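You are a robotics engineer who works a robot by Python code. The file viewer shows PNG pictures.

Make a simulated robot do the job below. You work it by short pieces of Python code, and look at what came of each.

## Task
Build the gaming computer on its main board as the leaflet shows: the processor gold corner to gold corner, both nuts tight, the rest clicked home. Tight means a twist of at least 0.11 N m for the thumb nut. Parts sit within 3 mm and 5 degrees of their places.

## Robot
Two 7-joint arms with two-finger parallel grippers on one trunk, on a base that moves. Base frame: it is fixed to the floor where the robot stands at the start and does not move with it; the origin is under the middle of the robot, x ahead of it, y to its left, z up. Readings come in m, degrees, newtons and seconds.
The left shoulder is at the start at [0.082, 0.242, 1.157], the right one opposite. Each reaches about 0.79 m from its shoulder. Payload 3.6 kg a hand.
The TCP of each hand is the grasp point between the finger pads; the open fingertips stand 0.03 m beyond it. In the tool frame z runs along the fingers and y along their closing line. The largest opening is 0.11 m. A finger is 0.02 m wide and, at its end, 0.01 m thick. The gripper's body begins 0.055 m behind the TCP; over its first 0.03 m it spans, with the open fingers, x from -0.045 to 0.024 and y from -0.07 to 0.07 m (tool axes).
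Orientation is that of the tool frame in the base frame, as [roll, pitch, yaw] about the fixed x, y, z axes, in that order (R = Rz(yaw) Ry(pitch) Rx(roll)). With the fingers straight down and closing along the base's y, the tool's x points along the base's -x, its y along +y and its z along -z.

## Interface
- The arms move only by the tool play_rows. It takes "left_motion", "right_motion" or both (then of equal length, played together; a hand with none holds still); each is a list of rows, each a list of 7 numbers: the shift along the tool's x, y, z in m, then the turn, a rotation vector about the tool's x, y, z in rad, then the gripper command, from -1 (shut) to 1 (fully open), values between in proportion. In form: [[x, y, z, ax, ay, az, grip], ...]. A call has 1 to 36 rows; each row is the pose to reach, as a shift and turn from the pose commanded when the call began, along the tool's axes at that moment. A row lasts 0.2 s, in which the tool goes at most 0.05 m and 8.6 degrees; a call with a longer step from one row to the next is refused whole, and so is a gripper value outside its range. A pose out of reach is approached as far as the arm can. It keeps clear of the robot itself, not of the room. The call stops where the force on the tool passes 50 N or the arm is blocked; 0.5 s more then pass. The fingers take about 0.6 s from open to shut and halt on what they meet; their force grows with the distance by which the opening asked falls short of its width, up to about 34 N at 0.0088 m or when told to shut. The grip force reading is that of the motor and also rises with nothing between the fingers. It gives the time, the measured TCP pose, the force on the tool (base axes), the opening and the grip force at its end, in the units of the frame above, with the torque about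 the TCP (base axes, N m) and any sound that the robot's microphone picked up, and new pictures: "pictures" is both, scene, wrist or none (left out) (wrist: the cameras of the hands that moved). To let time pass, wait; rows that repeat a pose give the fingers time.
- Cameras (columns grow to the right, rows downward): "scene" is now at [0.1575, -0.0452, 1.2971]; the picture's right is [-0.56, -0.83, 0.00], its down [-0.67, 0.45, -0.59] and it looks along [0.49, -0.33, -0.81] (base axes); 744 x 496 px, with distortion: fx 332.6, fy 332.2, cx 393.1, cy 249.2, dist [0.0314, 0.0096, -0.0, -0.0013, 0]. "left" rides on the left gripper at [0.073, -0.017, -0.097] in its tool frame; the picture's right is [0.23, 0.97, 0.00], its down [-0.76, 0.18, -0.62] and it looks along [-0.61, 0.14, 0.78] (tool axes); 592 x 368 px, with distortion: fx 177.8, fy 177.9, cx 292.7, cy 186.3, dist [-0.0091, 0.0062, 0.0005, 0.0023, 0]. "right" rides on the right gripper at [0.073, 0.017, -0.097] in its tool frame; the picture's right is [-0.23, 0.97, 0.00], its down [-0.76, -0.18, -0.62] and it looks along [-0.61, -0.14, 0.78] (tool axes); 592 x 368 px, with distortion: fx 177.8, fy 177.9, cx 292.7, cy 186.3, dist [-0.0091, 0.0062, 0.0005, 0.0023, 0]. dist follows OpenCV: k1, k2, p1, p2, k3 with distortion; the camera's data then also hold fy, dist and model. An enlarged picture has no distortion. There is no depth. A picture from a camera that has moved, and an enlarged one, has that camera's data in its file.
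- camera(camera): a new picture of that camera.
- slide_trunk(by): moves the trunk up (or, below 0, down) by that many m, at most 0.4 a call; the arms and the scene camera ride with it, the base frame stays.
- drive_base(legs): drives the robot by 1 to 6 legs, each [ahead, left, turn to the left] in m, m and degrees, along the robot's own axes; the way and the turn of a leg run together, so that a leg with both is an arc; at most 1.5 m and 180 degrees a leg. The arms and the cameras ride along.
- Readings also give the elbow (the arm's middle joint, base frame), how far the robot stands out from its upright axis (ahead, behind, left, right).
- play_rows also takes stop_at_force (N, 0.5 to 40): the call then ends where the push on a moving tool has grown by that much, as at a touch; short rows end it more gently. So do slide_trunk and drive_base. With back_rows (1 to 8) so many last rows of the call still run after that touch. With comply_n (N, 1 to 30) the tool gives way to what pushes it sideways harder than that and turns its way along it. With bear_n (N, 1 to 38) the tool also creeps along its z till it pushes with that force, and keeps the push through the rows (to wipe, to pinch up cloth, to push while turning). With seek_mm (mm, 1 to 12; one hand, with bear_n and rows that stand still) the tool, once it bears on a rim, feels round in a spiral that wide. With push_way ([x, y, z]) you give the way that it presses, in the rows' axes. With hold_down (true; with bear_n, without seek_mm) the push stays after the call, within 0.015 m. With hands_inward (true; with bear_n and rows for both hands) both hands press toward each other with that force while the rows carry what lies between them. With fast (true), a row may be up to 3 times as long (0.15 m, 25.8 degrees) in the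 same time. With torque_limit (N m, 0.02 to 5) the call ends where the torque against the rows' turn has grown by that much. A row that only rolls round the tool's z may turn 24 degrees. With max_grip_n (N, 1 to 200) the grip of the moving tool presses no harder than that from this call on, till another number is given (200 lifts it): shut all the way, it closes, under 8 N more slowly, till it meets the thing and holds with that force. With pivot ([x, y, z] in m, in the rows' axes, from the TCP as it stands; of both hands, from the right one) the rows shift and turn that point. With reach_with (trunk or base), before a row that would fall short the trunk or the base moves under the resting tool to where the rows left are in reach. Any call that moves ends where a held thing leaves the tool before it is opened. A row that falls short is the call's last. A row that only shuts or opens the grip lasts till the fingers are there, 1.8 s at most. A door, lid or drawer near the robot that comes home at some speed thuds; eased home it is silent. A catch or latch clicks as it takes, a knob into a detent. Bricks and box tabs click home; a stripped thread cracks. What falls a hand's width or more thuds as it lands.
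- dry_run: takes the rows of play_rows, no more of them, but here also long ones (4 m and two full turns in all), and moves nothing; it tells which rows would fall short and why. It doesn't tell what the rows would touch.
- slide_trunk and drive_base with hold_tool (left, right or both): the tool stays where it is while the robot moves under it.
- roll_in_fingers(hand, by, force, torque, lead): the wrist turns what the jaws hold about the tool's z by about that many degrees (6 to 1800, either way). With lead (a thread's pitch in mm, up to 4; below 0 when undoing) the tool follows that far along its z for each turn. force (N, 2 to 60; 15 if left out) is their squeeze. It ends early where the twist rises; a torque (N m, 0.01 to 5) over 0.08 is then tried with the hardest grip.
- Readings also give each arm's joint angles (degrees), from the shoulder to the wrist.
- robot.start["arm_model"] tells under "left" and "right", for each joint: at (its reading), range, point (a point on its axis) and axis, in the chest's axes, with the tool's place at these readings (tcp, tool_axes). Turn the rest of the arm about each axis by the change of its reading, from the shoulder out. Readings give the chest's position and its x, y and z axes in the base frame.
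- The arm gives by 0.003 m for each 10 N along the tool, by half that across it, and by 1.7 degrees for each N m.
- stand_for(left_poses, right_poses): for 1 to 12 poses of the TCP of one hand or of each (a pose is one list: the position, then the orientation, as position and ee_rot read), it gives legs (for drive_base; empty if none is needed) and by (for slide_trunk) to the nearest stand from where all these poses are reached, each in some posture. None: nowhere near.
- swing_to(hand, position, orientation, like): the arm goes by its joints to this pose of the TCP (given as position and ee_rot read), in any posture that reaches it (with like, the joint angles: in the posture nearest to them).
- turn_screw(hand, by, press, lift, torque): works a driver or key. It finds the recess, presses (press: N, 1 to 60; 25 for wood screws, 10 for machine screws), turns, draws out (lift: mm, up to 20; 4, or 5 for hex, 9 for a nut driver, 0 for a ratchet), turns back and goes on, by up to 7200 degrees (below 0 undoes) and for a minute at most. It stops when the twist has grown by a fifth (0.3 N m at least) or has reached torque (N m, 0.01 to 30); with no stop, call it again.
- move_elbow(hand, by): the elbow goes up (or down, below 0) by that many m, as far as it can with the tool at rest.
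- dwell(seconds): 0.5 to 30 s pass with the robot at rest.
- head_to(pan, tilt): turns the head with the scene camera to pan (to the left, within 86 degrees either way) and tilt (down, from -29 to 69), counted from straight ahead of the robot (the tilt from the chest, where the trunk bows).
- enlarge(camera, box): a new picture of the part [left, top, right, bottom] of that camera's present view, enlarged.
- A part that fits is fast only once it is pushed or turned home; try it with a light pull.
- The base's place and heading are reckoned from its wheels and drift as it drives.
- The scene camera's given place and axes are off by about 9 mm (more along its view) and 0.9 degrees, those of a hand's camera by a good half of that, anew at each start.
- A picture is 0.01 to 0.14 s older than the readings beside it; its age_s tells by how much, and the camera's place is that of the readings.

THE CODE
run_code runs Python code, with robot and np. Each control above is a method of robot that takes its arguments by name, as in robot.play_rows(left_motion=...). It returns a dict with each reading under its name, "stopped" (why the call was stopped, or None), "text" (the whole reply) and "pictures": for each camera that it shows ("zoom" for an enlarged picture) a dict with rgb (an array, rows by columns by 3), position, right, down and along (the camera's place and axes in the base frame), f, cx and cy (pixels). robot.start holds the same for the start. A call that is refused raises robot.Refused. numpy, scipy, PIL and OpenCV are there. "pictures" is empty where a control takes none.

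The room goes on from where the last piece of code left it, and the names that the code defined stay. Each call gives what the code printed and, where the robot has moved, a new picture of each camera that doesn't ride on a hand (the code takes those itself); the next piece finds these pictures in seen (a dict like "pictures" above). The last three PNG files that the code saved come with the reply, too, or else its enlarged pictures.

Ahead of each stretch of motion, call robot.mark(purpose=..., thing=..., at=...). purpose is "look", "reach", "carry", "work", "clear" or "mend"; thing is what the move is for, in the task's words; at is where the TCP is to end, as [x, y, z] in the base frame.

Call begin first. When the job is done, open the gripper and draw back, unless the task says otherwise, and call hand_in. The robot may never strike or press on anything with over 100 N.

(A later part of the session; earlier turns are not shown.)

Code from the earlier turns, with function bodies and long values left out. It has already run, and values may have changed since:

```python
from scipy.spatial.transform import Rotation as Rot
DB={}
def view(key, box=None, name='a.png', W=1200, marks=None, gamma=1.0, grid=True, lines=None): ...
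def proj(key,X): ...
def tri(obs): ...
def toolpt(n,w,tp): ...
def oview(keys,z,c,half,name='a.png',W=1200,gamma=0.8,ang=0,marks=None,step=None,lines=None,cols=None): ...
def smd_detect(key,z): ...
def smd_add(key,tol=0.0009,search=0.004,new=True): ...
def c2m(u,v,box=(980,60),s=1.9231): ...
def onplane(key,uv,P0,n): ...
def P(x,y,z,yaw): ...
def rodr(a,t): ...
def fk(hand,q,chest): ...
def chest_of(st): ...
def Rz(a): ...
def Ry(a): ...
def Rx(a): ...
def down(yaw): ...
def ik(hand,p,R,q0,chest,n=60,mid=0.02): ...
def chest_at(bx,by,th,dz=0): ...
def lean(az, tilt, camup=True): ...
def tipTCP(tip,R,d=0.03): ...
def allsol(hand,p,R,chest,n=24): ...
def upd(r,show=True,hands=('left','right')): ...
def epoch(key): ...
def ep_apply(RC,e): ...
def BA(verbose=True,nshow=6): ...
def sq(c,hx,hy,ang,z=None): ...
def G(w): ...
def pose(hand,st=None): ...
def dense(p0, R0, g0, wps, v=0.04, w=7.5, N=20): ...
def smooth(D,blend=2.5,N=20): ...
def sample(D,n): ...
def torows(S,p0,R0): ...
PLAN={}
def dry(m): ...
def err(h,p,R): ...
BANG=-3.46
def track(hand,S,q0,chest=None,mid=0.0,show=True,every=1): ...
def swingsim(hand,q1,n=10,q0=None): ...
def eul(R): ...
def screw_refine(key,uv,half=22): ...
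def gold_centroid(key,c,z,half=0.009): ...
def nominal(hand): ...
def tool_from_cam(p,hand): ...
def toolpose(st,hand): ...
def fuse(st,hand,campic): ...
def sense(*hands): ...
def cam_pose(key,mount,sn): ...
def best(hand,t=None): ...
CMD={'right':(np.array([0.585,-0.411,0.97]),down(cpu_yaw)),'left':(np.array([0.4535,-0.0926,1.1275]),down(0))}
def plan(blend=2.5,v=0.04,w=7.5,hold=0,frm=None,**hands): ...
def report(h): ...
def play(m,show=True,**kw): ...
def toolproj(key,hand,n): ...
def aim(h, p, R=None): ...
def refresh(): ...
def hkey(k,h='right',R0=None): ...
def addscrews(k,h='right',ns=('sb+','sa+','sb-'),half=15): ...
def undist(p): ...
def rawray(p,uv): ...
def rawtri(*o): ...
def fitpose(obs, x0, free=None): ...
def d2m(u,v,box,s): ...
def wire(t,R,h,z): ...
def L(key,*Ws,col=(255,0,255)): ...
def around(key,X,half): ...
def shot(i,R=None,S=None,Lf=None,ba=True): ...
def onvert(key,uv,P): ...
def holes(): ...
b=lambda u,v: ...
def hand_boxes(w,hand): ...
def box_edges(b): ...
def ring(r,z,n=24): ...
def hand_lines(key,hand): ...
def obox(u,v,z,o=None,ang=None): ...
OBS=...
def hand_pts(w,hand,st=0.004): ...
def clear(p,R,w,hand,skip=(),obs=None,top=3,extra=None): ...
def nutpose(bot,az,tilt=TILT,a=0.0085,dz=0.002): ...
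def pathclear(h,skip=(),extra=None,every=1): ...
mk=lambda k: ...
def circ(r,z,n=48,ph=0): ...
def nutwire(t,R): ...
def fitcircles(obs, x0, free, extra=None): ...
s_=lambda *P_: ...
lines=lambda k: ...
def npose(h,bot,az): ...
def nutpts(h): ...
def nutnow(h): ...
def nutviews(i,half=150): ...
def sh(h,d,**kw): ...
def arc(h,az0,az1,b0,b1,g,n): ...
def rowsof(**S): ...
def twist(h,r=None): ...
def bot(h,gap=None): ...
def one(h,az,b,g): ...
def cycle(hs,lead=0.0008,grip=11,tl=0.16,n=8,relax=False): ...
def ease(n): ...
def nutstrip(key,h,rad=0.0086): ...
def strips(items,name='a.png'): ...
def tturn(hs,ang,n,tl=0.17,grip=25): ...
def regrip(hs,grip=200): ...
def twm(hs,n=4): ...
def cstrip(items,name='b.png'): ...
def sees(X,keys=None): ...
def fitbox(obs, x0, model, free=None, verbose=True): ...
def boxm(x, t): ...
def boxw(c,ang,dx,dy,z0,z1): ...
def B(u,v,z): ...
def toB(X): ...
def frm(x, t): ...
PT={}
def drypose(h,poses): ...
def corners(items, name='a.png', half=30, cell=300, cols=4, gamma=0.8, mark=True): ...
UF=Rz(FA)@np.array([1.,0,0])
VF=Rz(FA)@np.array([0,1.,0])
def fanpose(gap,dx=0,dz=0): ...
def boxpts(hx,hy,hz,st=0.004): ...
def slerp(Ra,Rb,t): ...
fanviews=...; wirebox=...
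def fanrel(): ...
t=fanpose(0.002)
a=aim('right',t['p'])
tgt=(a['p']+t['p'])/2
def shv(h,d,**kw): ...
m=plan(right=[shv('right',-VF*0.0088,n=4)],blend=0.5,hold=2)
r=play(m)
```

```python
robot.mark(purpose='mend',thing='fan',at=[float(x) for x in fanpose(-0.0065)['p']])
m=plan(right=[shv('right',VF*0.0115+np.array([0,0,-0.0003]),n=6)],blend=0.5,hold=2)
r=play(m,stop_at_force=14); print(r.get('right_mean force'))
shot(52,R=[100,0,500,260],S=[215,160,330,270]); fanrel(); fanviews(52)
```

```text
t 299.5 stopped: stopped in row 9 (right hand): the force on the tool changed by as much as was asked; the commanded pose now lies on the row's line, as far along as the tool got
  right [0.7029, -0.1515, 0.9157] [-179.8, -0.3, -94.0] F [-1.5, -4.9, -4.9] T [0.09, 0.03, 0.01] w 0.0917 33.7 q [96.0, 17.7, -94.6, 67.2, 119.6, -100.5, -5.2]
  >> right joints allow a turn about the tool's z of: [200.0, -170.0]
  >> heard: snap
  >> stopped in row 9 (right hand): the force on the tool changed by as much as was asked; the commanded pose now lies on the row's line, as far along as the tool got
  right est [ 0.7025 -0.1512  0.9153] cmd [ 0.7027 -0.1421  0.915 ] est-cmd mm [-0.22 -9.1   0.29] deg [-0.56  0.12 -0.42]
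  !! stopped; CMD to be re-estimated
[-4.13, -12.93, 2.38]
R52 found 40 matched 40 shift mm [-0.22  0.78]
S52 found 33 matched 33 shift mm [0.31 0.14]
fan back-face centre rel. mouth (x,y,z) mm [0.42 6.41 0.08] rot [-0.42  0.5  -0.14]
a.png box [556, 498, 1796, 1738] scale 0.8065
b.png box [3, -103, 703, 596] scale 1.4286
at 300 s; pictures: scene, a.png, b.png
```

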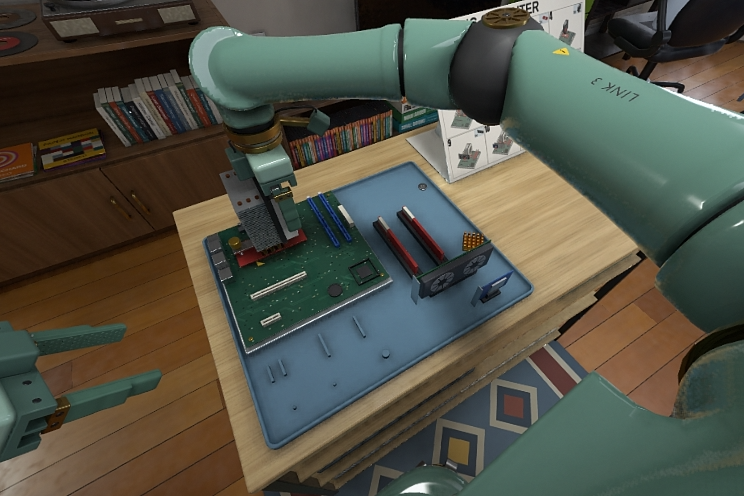

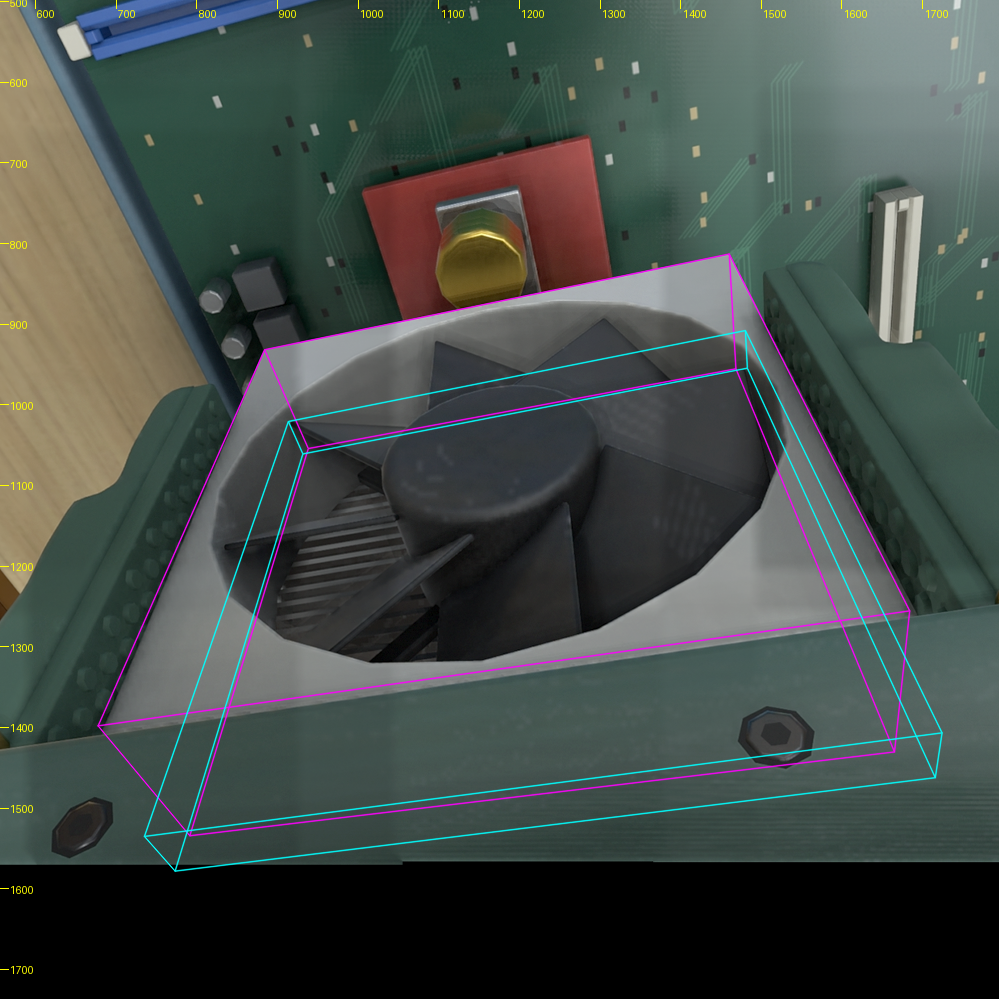

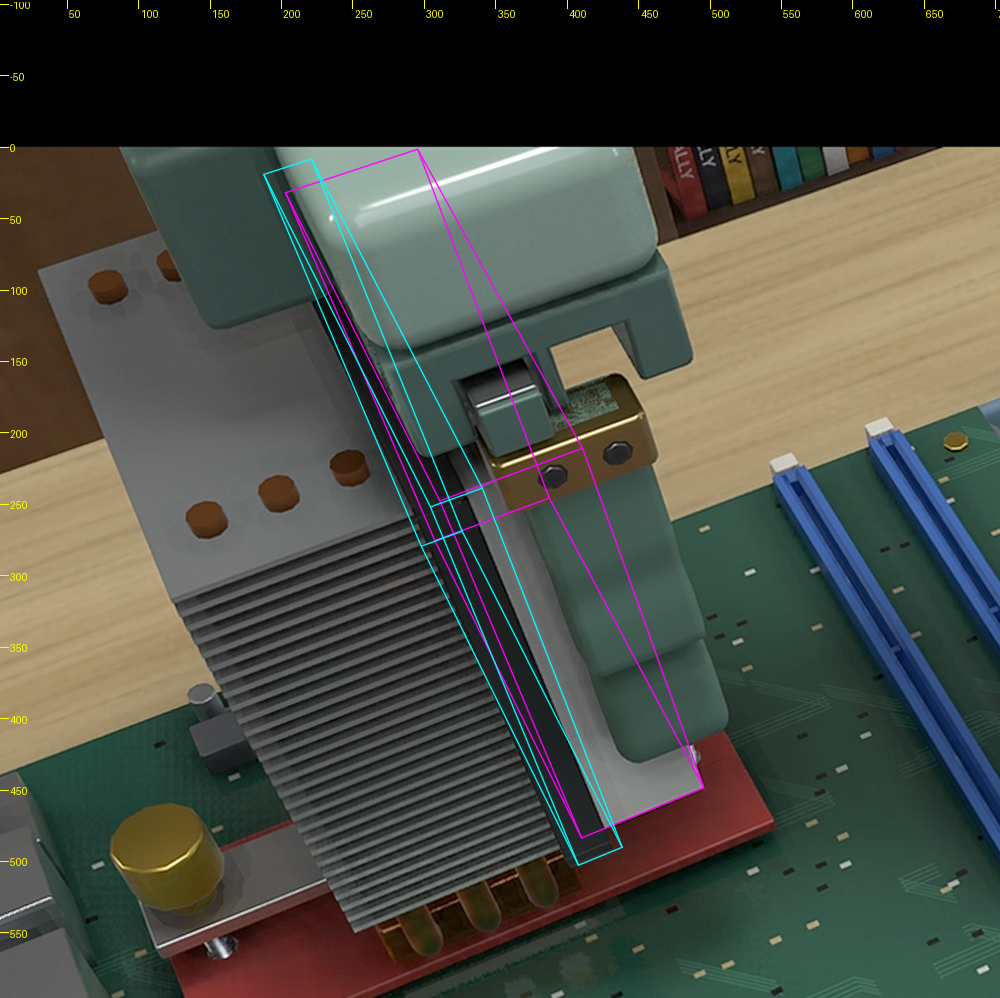

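```python
CMD['right']=(np.array([0.7025,-0.1495,0.9151]),CMD['right'][1])
oview(['R48','R50','R22'],0.8195,B(0.003,-0.113,0),(0.085,0.028),'a.png',W=1100,ang=BANG,gamma=0.7,step=10)
print(B(0.003,-0.113,0))
view('R45',[450,0,1750,950],'b.png',gamma=0.7,W=1300)
```

```text
a.png mm/px 0.1700 cell 329 1000 centre [ 0.7016 -0.2203]
[ 0.7016 -0.2203  0.    ]
b.png box [450, 0, 1750, 950] scale 1.0000
at 300 s; pictures: a.png, b.png
```

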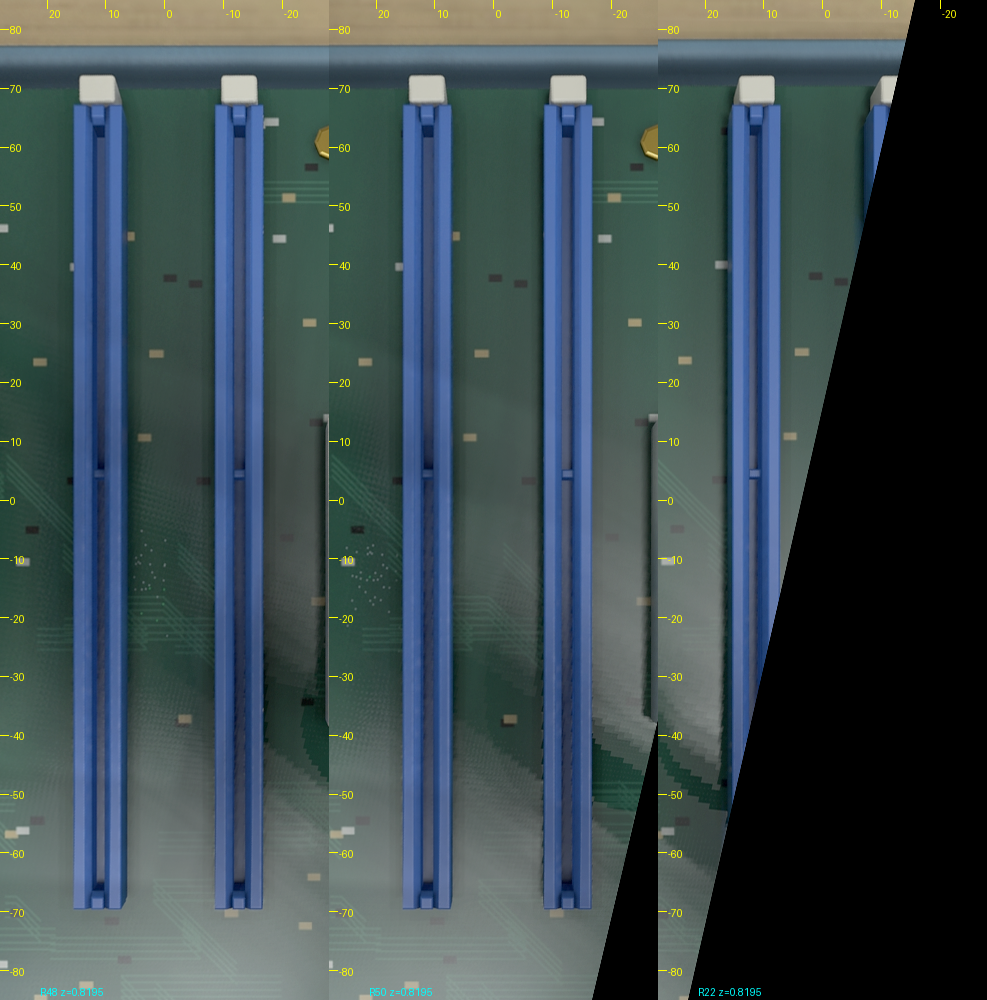

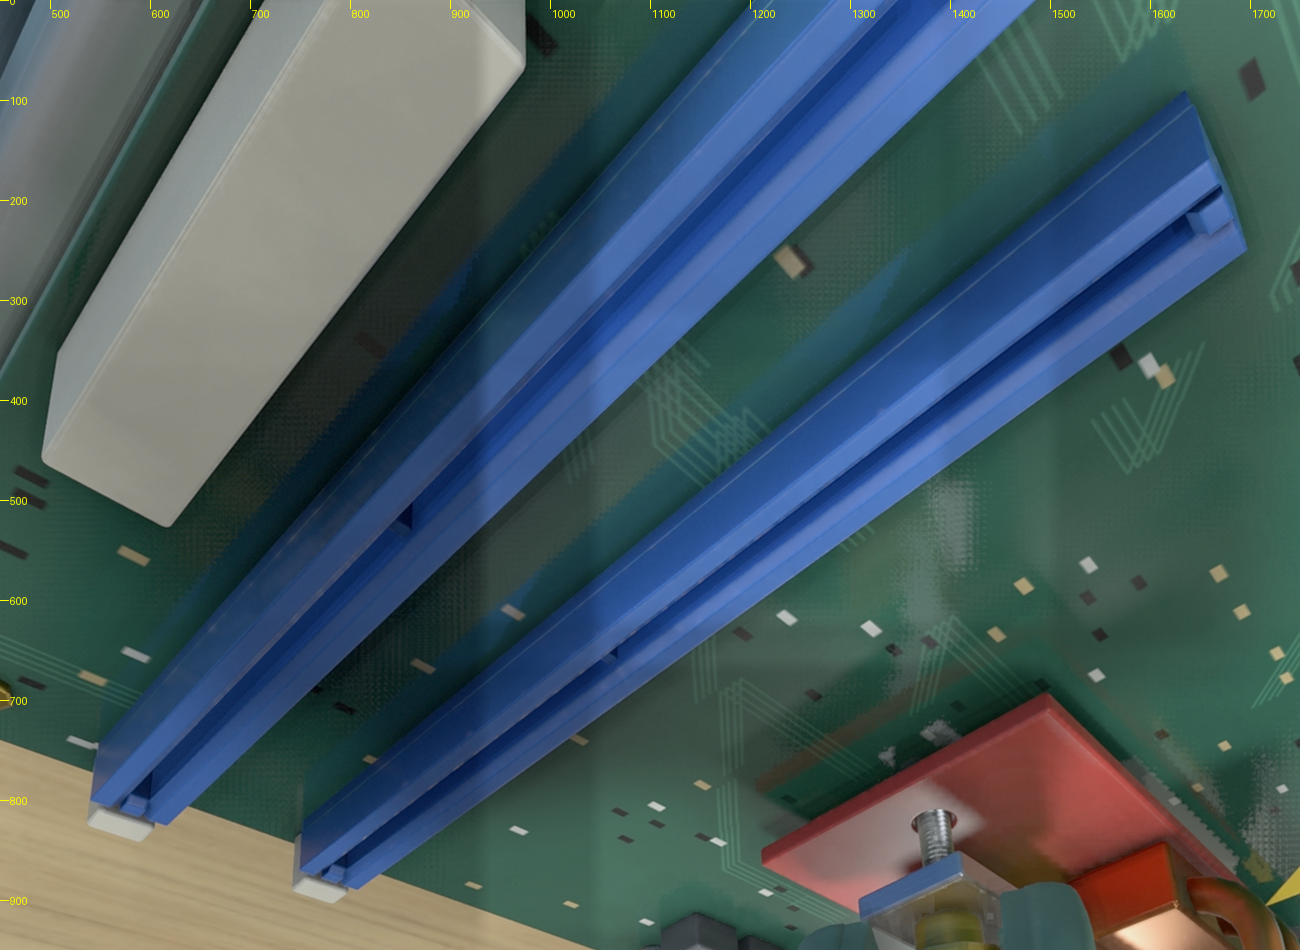

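```python
sees([0.574,-0.296,0.82],[k for k in DB if k[1:].isdigit() and k[0]!='S'])
shot(53,S=[350,185,470,295])
view('S53',None,'a.png',gamma=0.75,W=1200)
```

```text
L0 cam [ 0.283 -0.063  1.218] dist 0.55 px/mm 2.7 [602. 685.] (1035, 1540)
R0 cam [ 0.214 -0.363  1.235] dist 0.55 px/mm 2.1 [452. 561.] (819, 1285)
L1 cam [ 0.39  -0.103  1.221] dist 0.48 px/mm 3.2 [730. 756.] (1208, 2406)
R1 cam [ 0.321 -0.402  1.238] dist 0.50 px/mm 2.4 [682. 692.] (1061, 1669)
R2 cam [ 0.525 -0.365  1.069] dist 0.26 px/mm 7.2 [1054.  264.] (1298, 2354)
L2 cam [ 0.389 -0.102  1.223] dist 0.48 px/mm 3.2 [1140.  754.] (1389, 2814)
R5 cam [ 0.674 -0.273  1.034] dist 0.24 px/mm 8.5 [1507.  211.] (1336, 1805)
L5 cam [0.477 0.213 0.993] dist 0.55 px/mm 2.0 [515. 900.] (1093, 1504)
L8 cam [0.476 0.212 0.994] dist 0.55 px/mm 2.0 [ 31. 415.] (578, 780)
L10 cam [0.476 0.212 0.994] dist 0.55 px/mm 2.0 [ 31. 415.] (578, 780)
L11 cam [0.475 0.212 0.994] dist 0.55 px/mm 2.0 [ 32. 415.] (578, 780)
L14 cam [0.476 0.212 0.994] dist 0.55 px/mm 2.0 [ 30. 415.] (578, 780)
L16 cam [0.476 0.212 0.997] dist 0.55 px/mm 2.0 [ 32. 410.] (578, 780)
L17 cam [0.476 0.212 0.997] dist 0.55 px/mm 2.0 [ 32. 410.] (578, 780)
R18 cam [ 0.787 -0.38   1.058] dist 0.33 px/mm 3.3 [1103. 1106.] (1276, 2402)
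R19 cam [ 0.787 -0.379  1.009] dist 0.30 px/mm 3.7 [1096. 1342.] (1390, 2404)
L20 cam [0.476 0.212 0.997] dist 0.55 px/mm 2.0 [ 31. 411.] (758, 780)
L22 cam [0.476 0.212 0.997] dist 0.55 px/mm 2.0 [ 32. 411.] (758, 780)
L23 cam [0.466 0.093 0.883] dist 0.41 px/mm 3.2 [1105.  982.] (1034, 1265)
L28 cam [0.737 0.063 0.912] dist 0.40 px/mm 2.8 [ 769. 1158.] (1299, 2166)
L29 cam [0.737 0.063 0.913] dist 0.40 px/mm 2.8 [ 768. 1161.] (1299, 2166)
L31 cam [0.736 0.064 0.911] dist 0.40 px/mm 2.8 [ 761. 1161.] (1299, 2166)
L32 cam [0.738 0.063 0.911] dist 0.40 px/mm 2.8 [ 772. 1163.] (1299, 2166)
L33 cam [0.737 0.064 0.91 ] dist 0.40 px/mm 2.8 [ 764. 1167.] (1299, 2166)
L34 cam [0.738 0.063 0.909] dist 0.40 px/mm 2.8 [ 767. 1168.] (1299, 2166)
L35 cam [0.738 0.065 0.908] dist 0.41 px/mm 2.8 [ 770. 1163.] (1299, 2166)
L36 cam [0.737 0.066 0.908] dist 0.41 px/mm 2.8 [ 762. 1172.] (1299, 2166)
L39 cam [0.737 0.064 0.908] dist 0.40 px/mm 2.8 [ 760. 1168.] (1299, 2166)
L41 cam [0.653 0.052 0.908] dist 0.37 px/mm 5.2 [110. 976.] (1299, 2166)
L44 cam [0.654 0.053 0.908] dist 0.37 px/mm 5.1 [114. 978.] (1299, 2166)
R46 cam [ 0.363 -0.245  1.017] dist 0.29 px/mm 3.7 [1075. 1282.] (1570, 2404)
L46 cam [0.501 0.199 0.964] dist 0.52 px/mm 2.2 [914. 973.] (1390, 2404)
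L48 cam [0.501 0.199 0.964] dist 0.52 px/mm 2.2 [308. 377.] (792, 1322)
S53 found 8 matched 8 shift mm [0.07 0.05]
a.png box [0, 0, 743, 661] scale 1.5129
at 300 s; pictures: a.png
```

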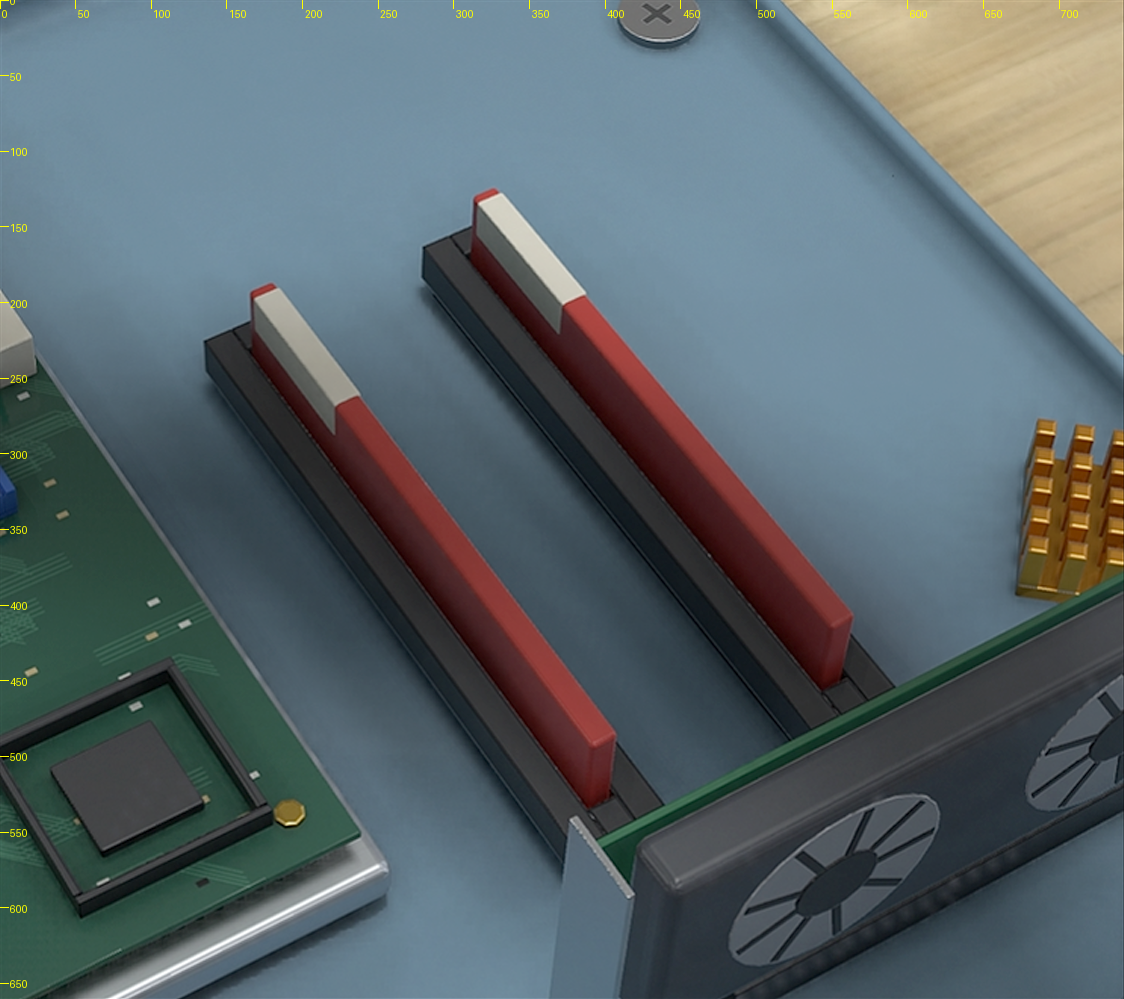

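```python
oview(['R2','S53','R1','L1'],0.821,[0.572,-0.324],(0.085,0.045),'a.png',W=1600,ang=0,gamma=0.7,step=10)
view('R2',[500,0,1400,700],'b.png',gamma=0.7,W=1300)
view('L39',around('L39',[0.574,-0.296,0.81],260),'c.png',gamma=0.7,W=1000)
```

```text
a.png mm/px 0.2250 cell 400 756 centre [ 0.572 -0.324]
b.png box [500, 0, 1400, 700] scale 1.4286
c.png box [505, 882, 1025, 1402] scale 1.9231
at 300 s; pictures: a.png, b.png, c.png
```

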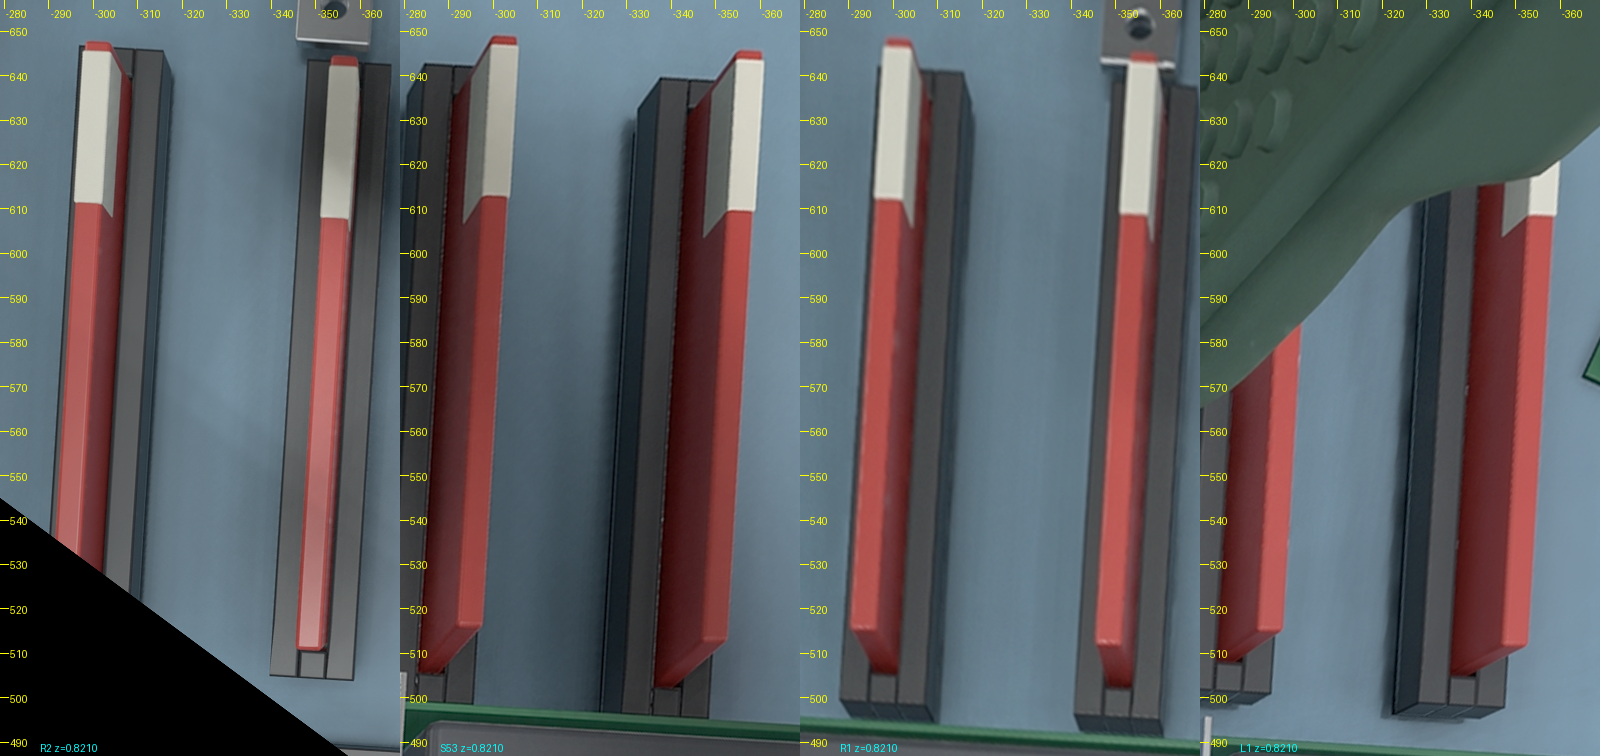

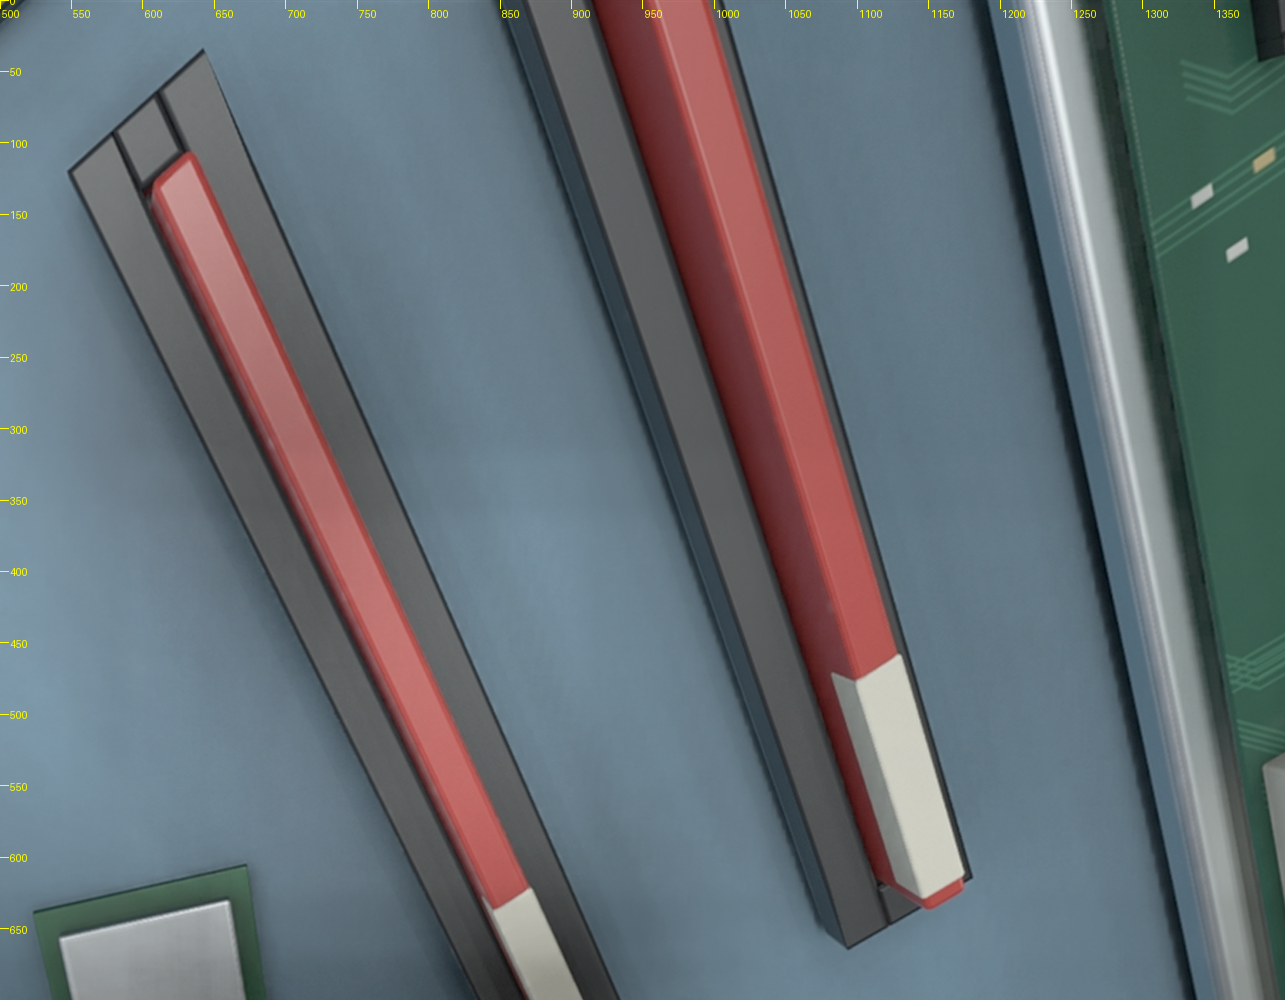

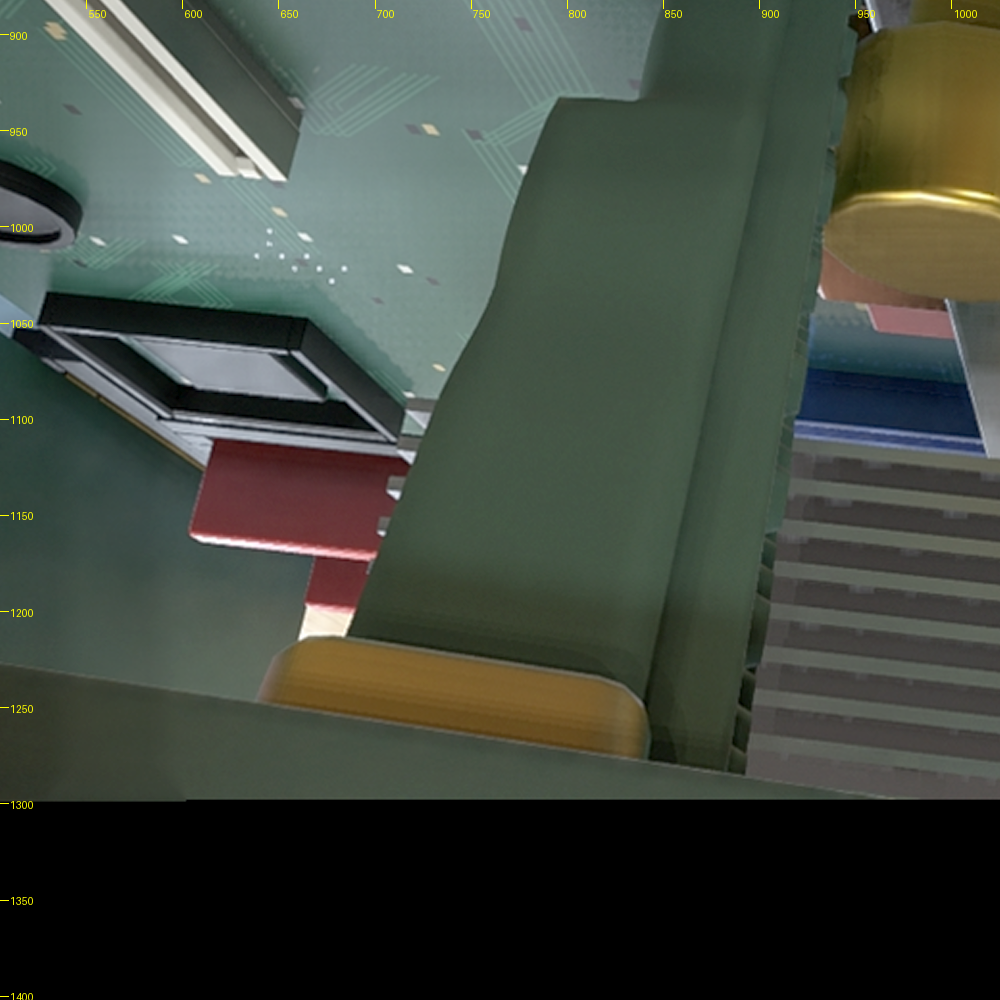

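```python
shot(54,R=[60,150,560,368],S=[235,120,330,240],Lf=[250,100,380,225],ba=True)
pe,Re=best('right')
def T(x,y,z): return pe+Re@np.array([x,y,z])
def hb(x0,x1,y,z0,z1): return wirebox(T((x0+x1)/2,0,(z0+z1)/2),Re,np.array([(x1-x0)/2,y,(z1-z0)/2]))
W=hb(-0.024,0.024,0.056,-0.106,-0.055)
view('R54',None,'a.png',gamma=0.7,W=1500,lines=L('R54',*W))
view('S54',None,'b.png',gamma=0.7,W=1000,lines=L('S54',*W))
print(hand_boxes(0.006,'right'))
```

```text
R54 found 2 matched 0 shift mm [-0.   -0.03]
S54 found 14 matched 14 shift mm [0.06 0.  ]
L54 found 35 matched 34 shift mm [0.38 1.06]
a.png box [0, 0, 2989, 1323] scale 0.5018
b.png box [0, 0, 740, 716] scale 1.3514
[('tip', [-0.0105, 0.0105], [0.003, 0.013500000000000002], [0.011, 0.03]), ('fin', [-0.0105, 0.0105], [0.003, 0.0195], [-0.043, 0.011]), ('sli', [-0.0125, 0.0125], [0.003, 0.0195], [-0.056, -0.043]), ('tip', [-0.0105, 0.0105], [-0.013500000000000002, -0.003], [0.011, 0.03]), ('fin', [-0.0105, 0.0105], [-0.0195, -0.003], [-0.043, 0.011]), ('sli', [-0.0125, 0.0125], [-0.0195, -0.003], [-0.056, -0.043]), ('body', [-0.024, 0.024], [-0.058, 0.058], [-0.106, -0.055]), ('blk', [-0.046, -0.024], [-0.017, 0.017], [-0.1, -0.055]), ('cam', [0.064, 0.1], [0.002, 0.038], [-0.125, -0.083]), ('arm', [0.03, 0.08], [0.004, 0.026], [-0.135, -0.105])]
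at 300 s; pictures: a.png, b.png
```

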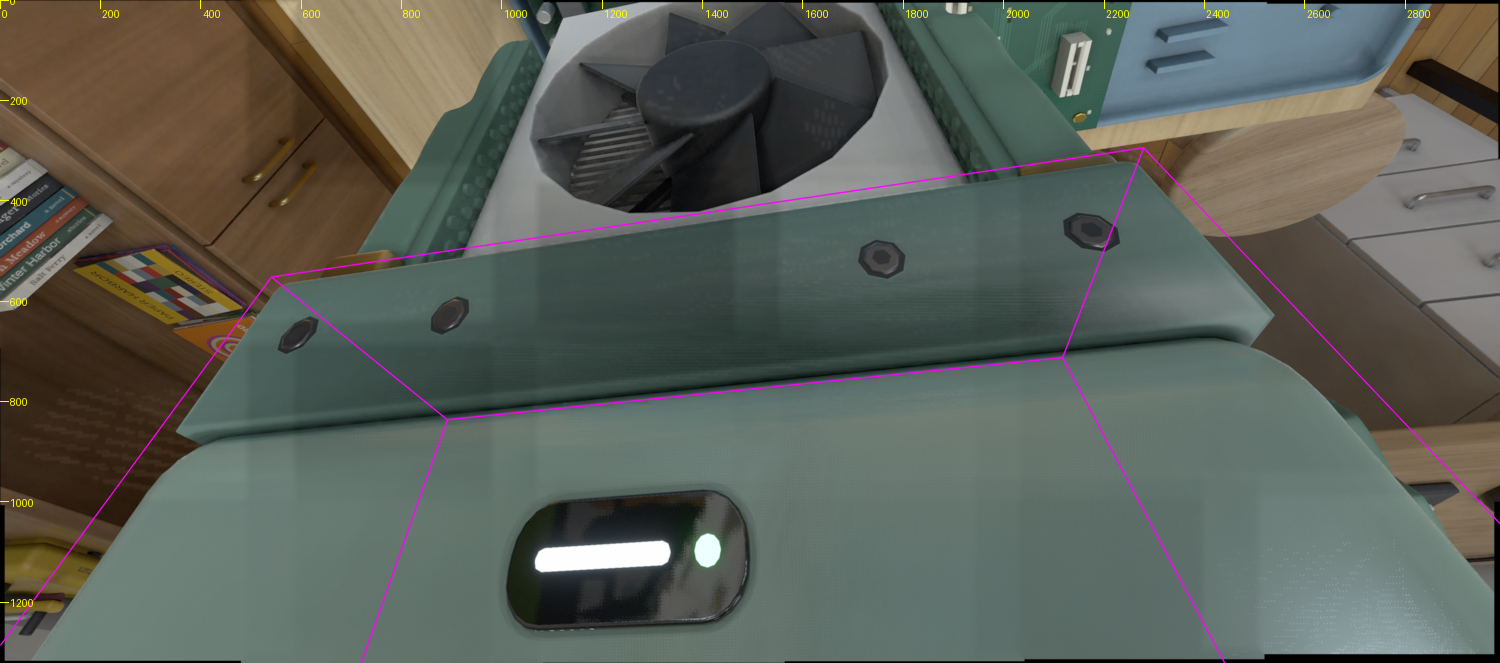

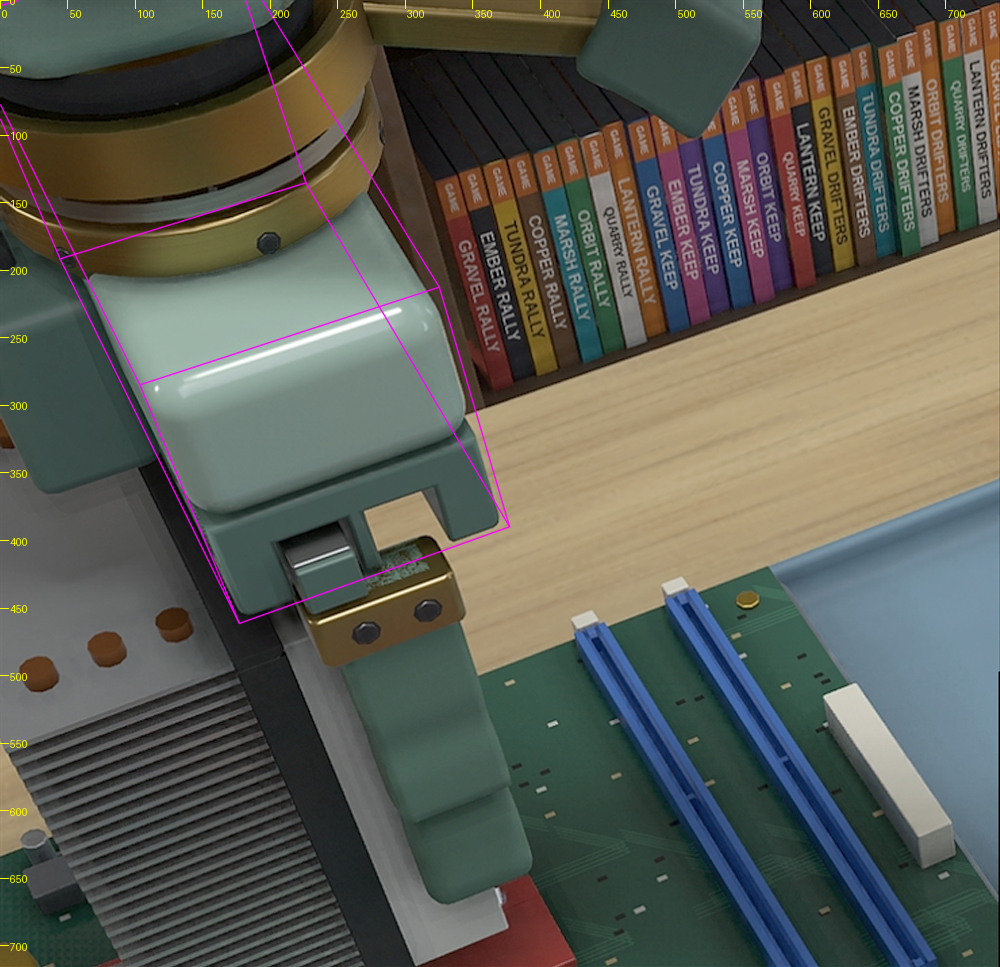

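```python
ob=[('R54',1,d2m(1274,316,[0,0],0.5018)),('R54',-1,d2m(176,432,[0,0],0.5018)),('S54',1,d2m(471,419,[0,0],1.3514))]
x=fitbox(ob,[0.023,0.054,-0.072,0],lambda x,t:T(x[0],t*x[1]+x[3],x[2])); print(np.round(x*1e3,2))
bk=oview(['R2','S53','R1','L1'],0.821,[0.572,-0.324],(0.085,0.045),'t.png',W=1600,ang=0,gamma=0.7,step=10)
def triO(bk,*uvs):
    o={}
    for u,v in uvs:
        k,X=bk(u,v); o[k]=proj(k,X)
    return tri(o)
for n,uvs in {'A far':[(98,42),(504,36),(898,39)],'A white':[(87,203),(494,196),(888,199)],'A near':[(469,627),(863,630),(1270,631)],'B far':[(345,56),(749,51),(1143,53)],'B white':[(334,218),(742,211),(1133,214),(1542,215)],'B near':[(310,650),(714,642),(1108,645),(1514,646)]}.items():
    X,e=triO(bk,*uvs); PT[n]=X; print(n,np.round(X*1e3,1),np.round(e,2))
oview(['R48','R50','R52'],0.8195,B(0.00185,-0.1136,0),(0.012,0.02),'a.png',W=1500,ang=BANG,gamma=0.7,step=2,cols=2)
view('R45',[1560,60,1720,280],'b.png',gamma=0.6,W=800)
```

```text
res px [-0.7  1.4  0.   0.2  7.8  4. ]
[ 24.81  52.75 -75.56   0.67]
t.png mm/px 0.2250 cell 400 756 centre [ 0.572 -0.324]
A far [ 646.9 -301.5  823. ] [0.27 0.41 0.15]
A white [ 610.8 -299.2  823.2] [0.28 0.43 0.21]
A near [ 514.5 -293.7  823.1] [0.36 0.22 0.16]
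B far [ 643.8 -356.5  822.8] [0.3  0.31 0.13]
B white [ 607.1 -354.2  823.8] [0.13 0.36 0.19 0.06]
B near [ 511.1 -348.6  823. ] [0.38 0.45 0.13 0.14]
a.png mm/px 0.0533 cell 750 450 centre [ 0.7004 -0.2208]
b.png box [1560, 60, 1720, 280] scale 4.5455
at 300 s; pictures: t.png, a.png, b.png
```

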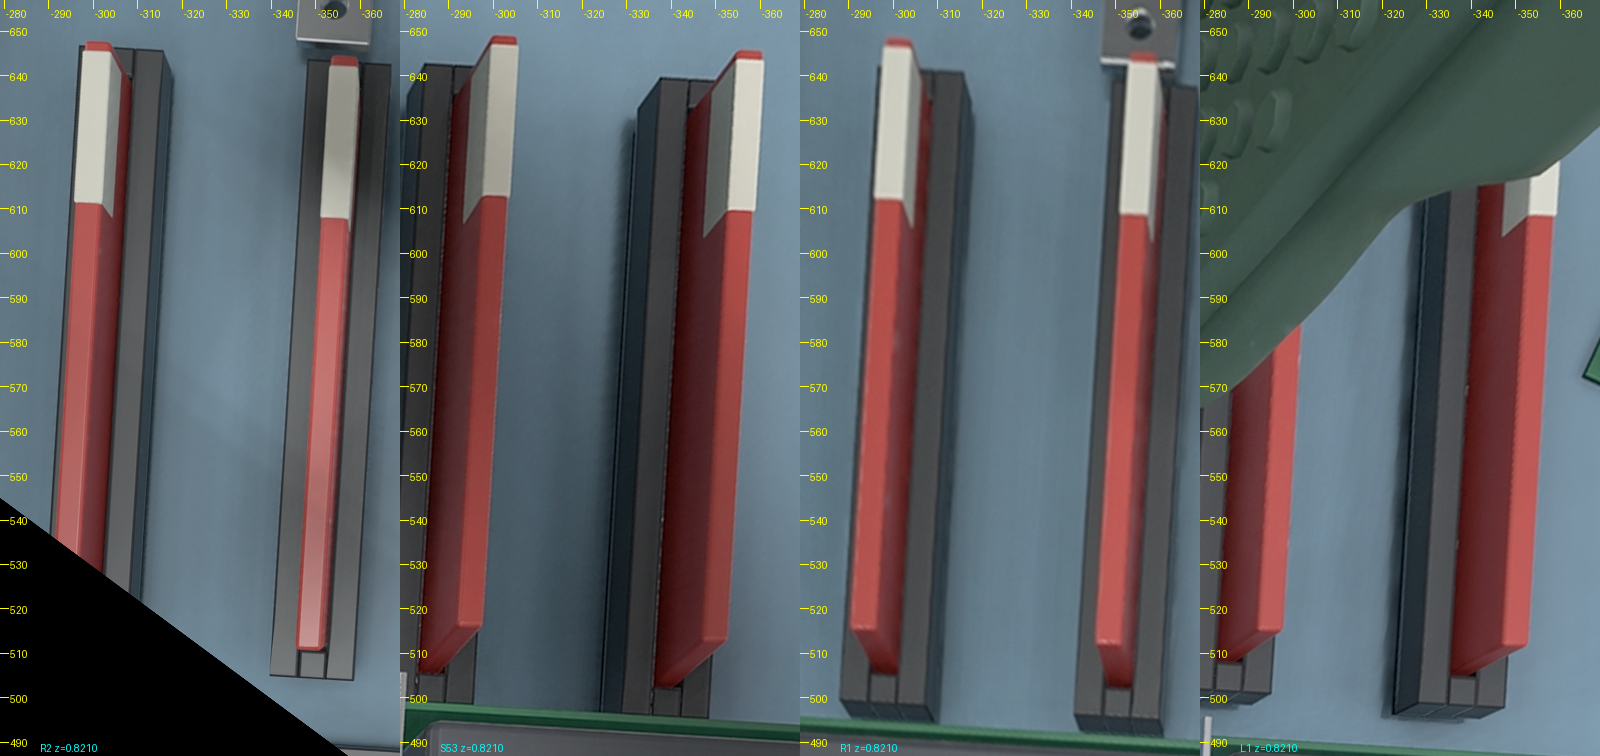

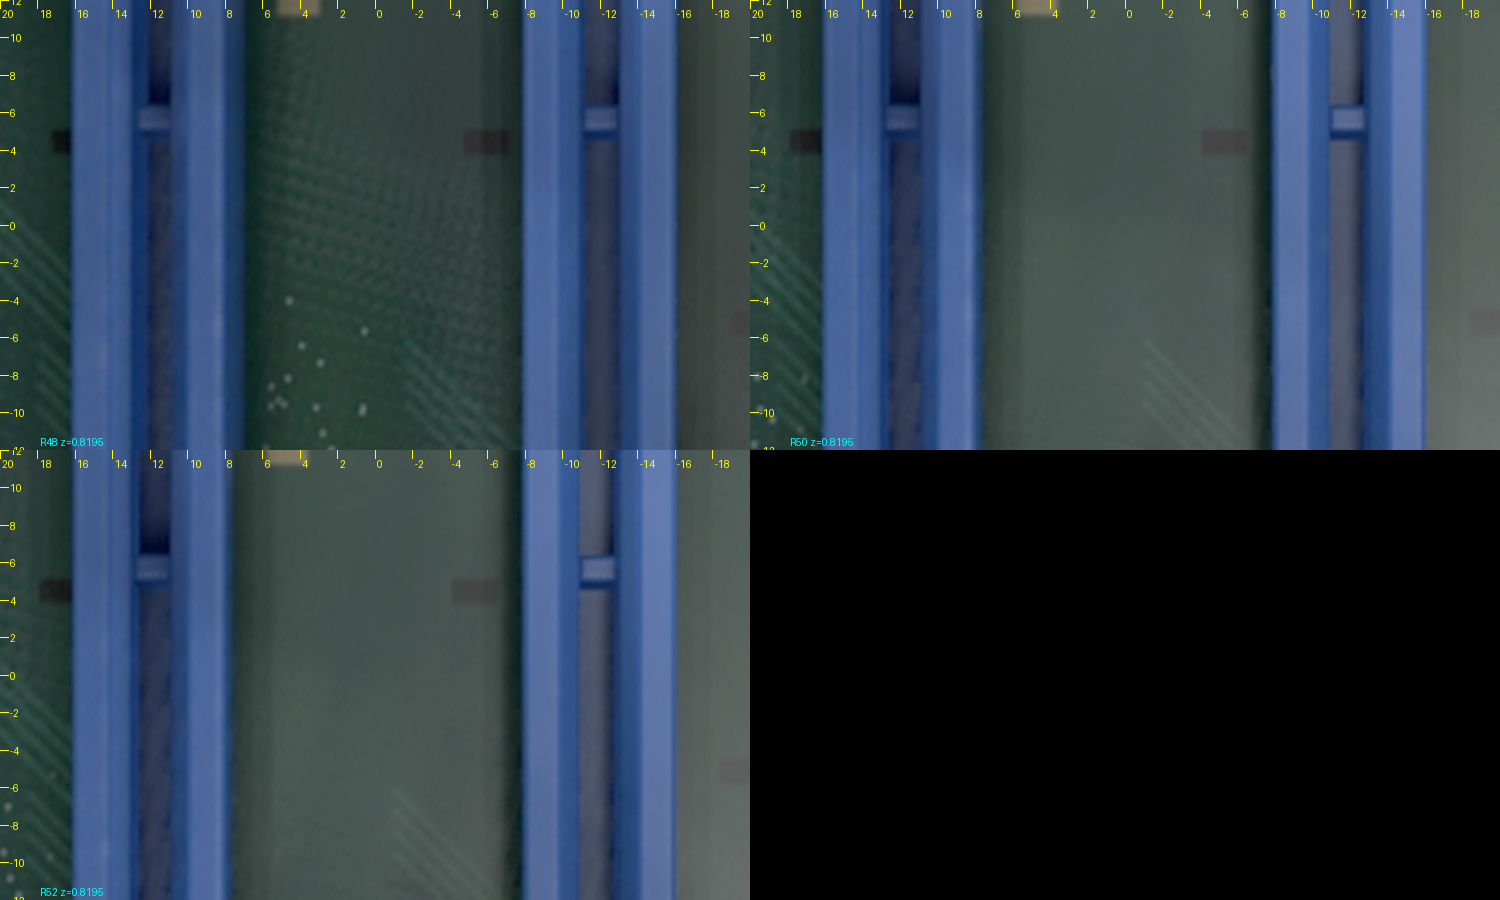

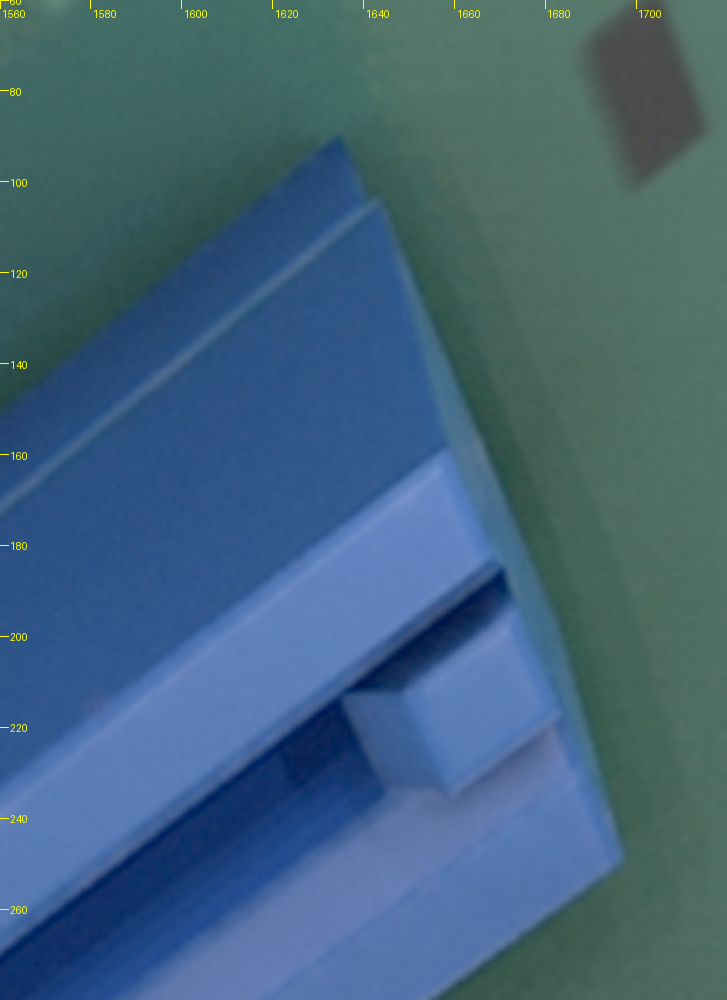

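```python
OBS['fan']=obox([-0.0465,0.0465],[-0.0458,-0.0207],[0.860,0.9525])
SA=(PT['A far']+PT['A near'])/2; SB=(PT['B far']+PT['B near'])/2; SA[2]=SB[2]=0.823; print(SA,SB)
OBS['ramA']=obox([-0.0665,0.0665],[-0.003,0.003],[0.79,0.823],o=SA); OBS['ramB']=obox([-0.0665,0.0665],[-0.003,0.003],[0.79,0.823],o=SB)
OBS['holA']=obox([-0.073,0.073],[-0.0095,0.0095],[0.79,0.802],o=SA); OBS['holB']=obox([-0.073,0.073],[-0.0095,0.0095],[0.79,0.802],o=SB)
R0_=down(BANG); p0,Rc=CMD['right']
GA=SA+np.array([0,0,0.015])
m=plan(right=[dict(g=G(0.105),n=2),dict(p=p0-VF*0.028,v=0.02),dict(p=np.array([0.665,-0.235,0.905]),R=slerp(Rc,R0_,0.35),g=G(0.07)),dict(p=GA+np.array([0,0,0.04]),R=slerp(Rc,R0_,0.93),g=G(0.022)),dict(p=GA+np.array([0,0,0.024]),R=R0_,v=0.02)],blend=1.5,hold=0)
PLAN['right'][:2,:7]=np.r_[p0,Rot.from_matrix(Rc).as_quat()]; PLAN['right'][:4,7]=G(0.105)
m['right_motion']=torows(PLAN['right'],p0,Rc)
d=dry(m); pathclear('right'); print(np.round(PLAN['right'][:,[0,1,2,7]],4))
```

```text
[ 0.5807 -0.2976  0.823 ] [ 0.5774 -0.3525  0.823 ]
rows 17 | every row is in reach
right [(1, 5.2, 'frame', 'sli'), (2, 5.2, 'frame', 'sli'), (3, 5.5, 'fan', 'fin'), (4, 11.4, 'fan', 'tip'), (5, 15.3, 'frame', 'blk'), (6, 13.6, 'fan', 'blk'), (7, 19.1, 'fan', 'blk'), (8, 31.2, 'fan', 'blk'), (9, 43.2, 'fan', 'blk'), (10, 42.2, 'pwr', 'tip'), (11, 39.0, 'slots', 'tip'), (12, 36.5, 'slots', 'tip'), (13, 34.3, 'ramA', 'tip'), (14, 30.4, 'ramA', 'tip'), (15, 26.2, 'ramA', 'tip'), (16, 17.1, 'ramA', 'tip'), (17, 12.0, 'ramA', 'tip')]
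[[ 0.7025 -0.1495  0.9151  0.9091]
 [ 0.7025 -0.1495  0.9151  0.9091]
 [ 0.7021 -0.1561  0.9151  0.9091]
 [ 0.7001 -0.1735  0.9148  0.9091]
 [ 0.6937 -0.1888  0.9131  0.7832]
 [ 0.6852 -0.2024  0.9107  0.633 ]
 [ 0.6768 -0.216   0.9083  0.4828]
 [ 0.6682 -0.2294  0.9059  0.3338]
 [ 0.6577 -0.2403  0.9027  0.1981]
 [ 0.6457 -0.2493  0.8988  0.0735]
 [ 0.6337 -0.2582  0.895  -0.051 ]
 [ 0.6217 -0.2671  0.8911 -0.1755]
 [ 0.6097 -0.276   0.8873 -0.2999]
 [ 0.5977 -0.285   0.8834 -0.4244]
 [ 0.5861 -0.2935  0.879  -0.5439]
 [ 0.5808 -0.2975  0.8683 -0.5989]
 [ 0.5807 -0.2976  0.862  -0.6   ]]
at 300 s; pictures: scene
```

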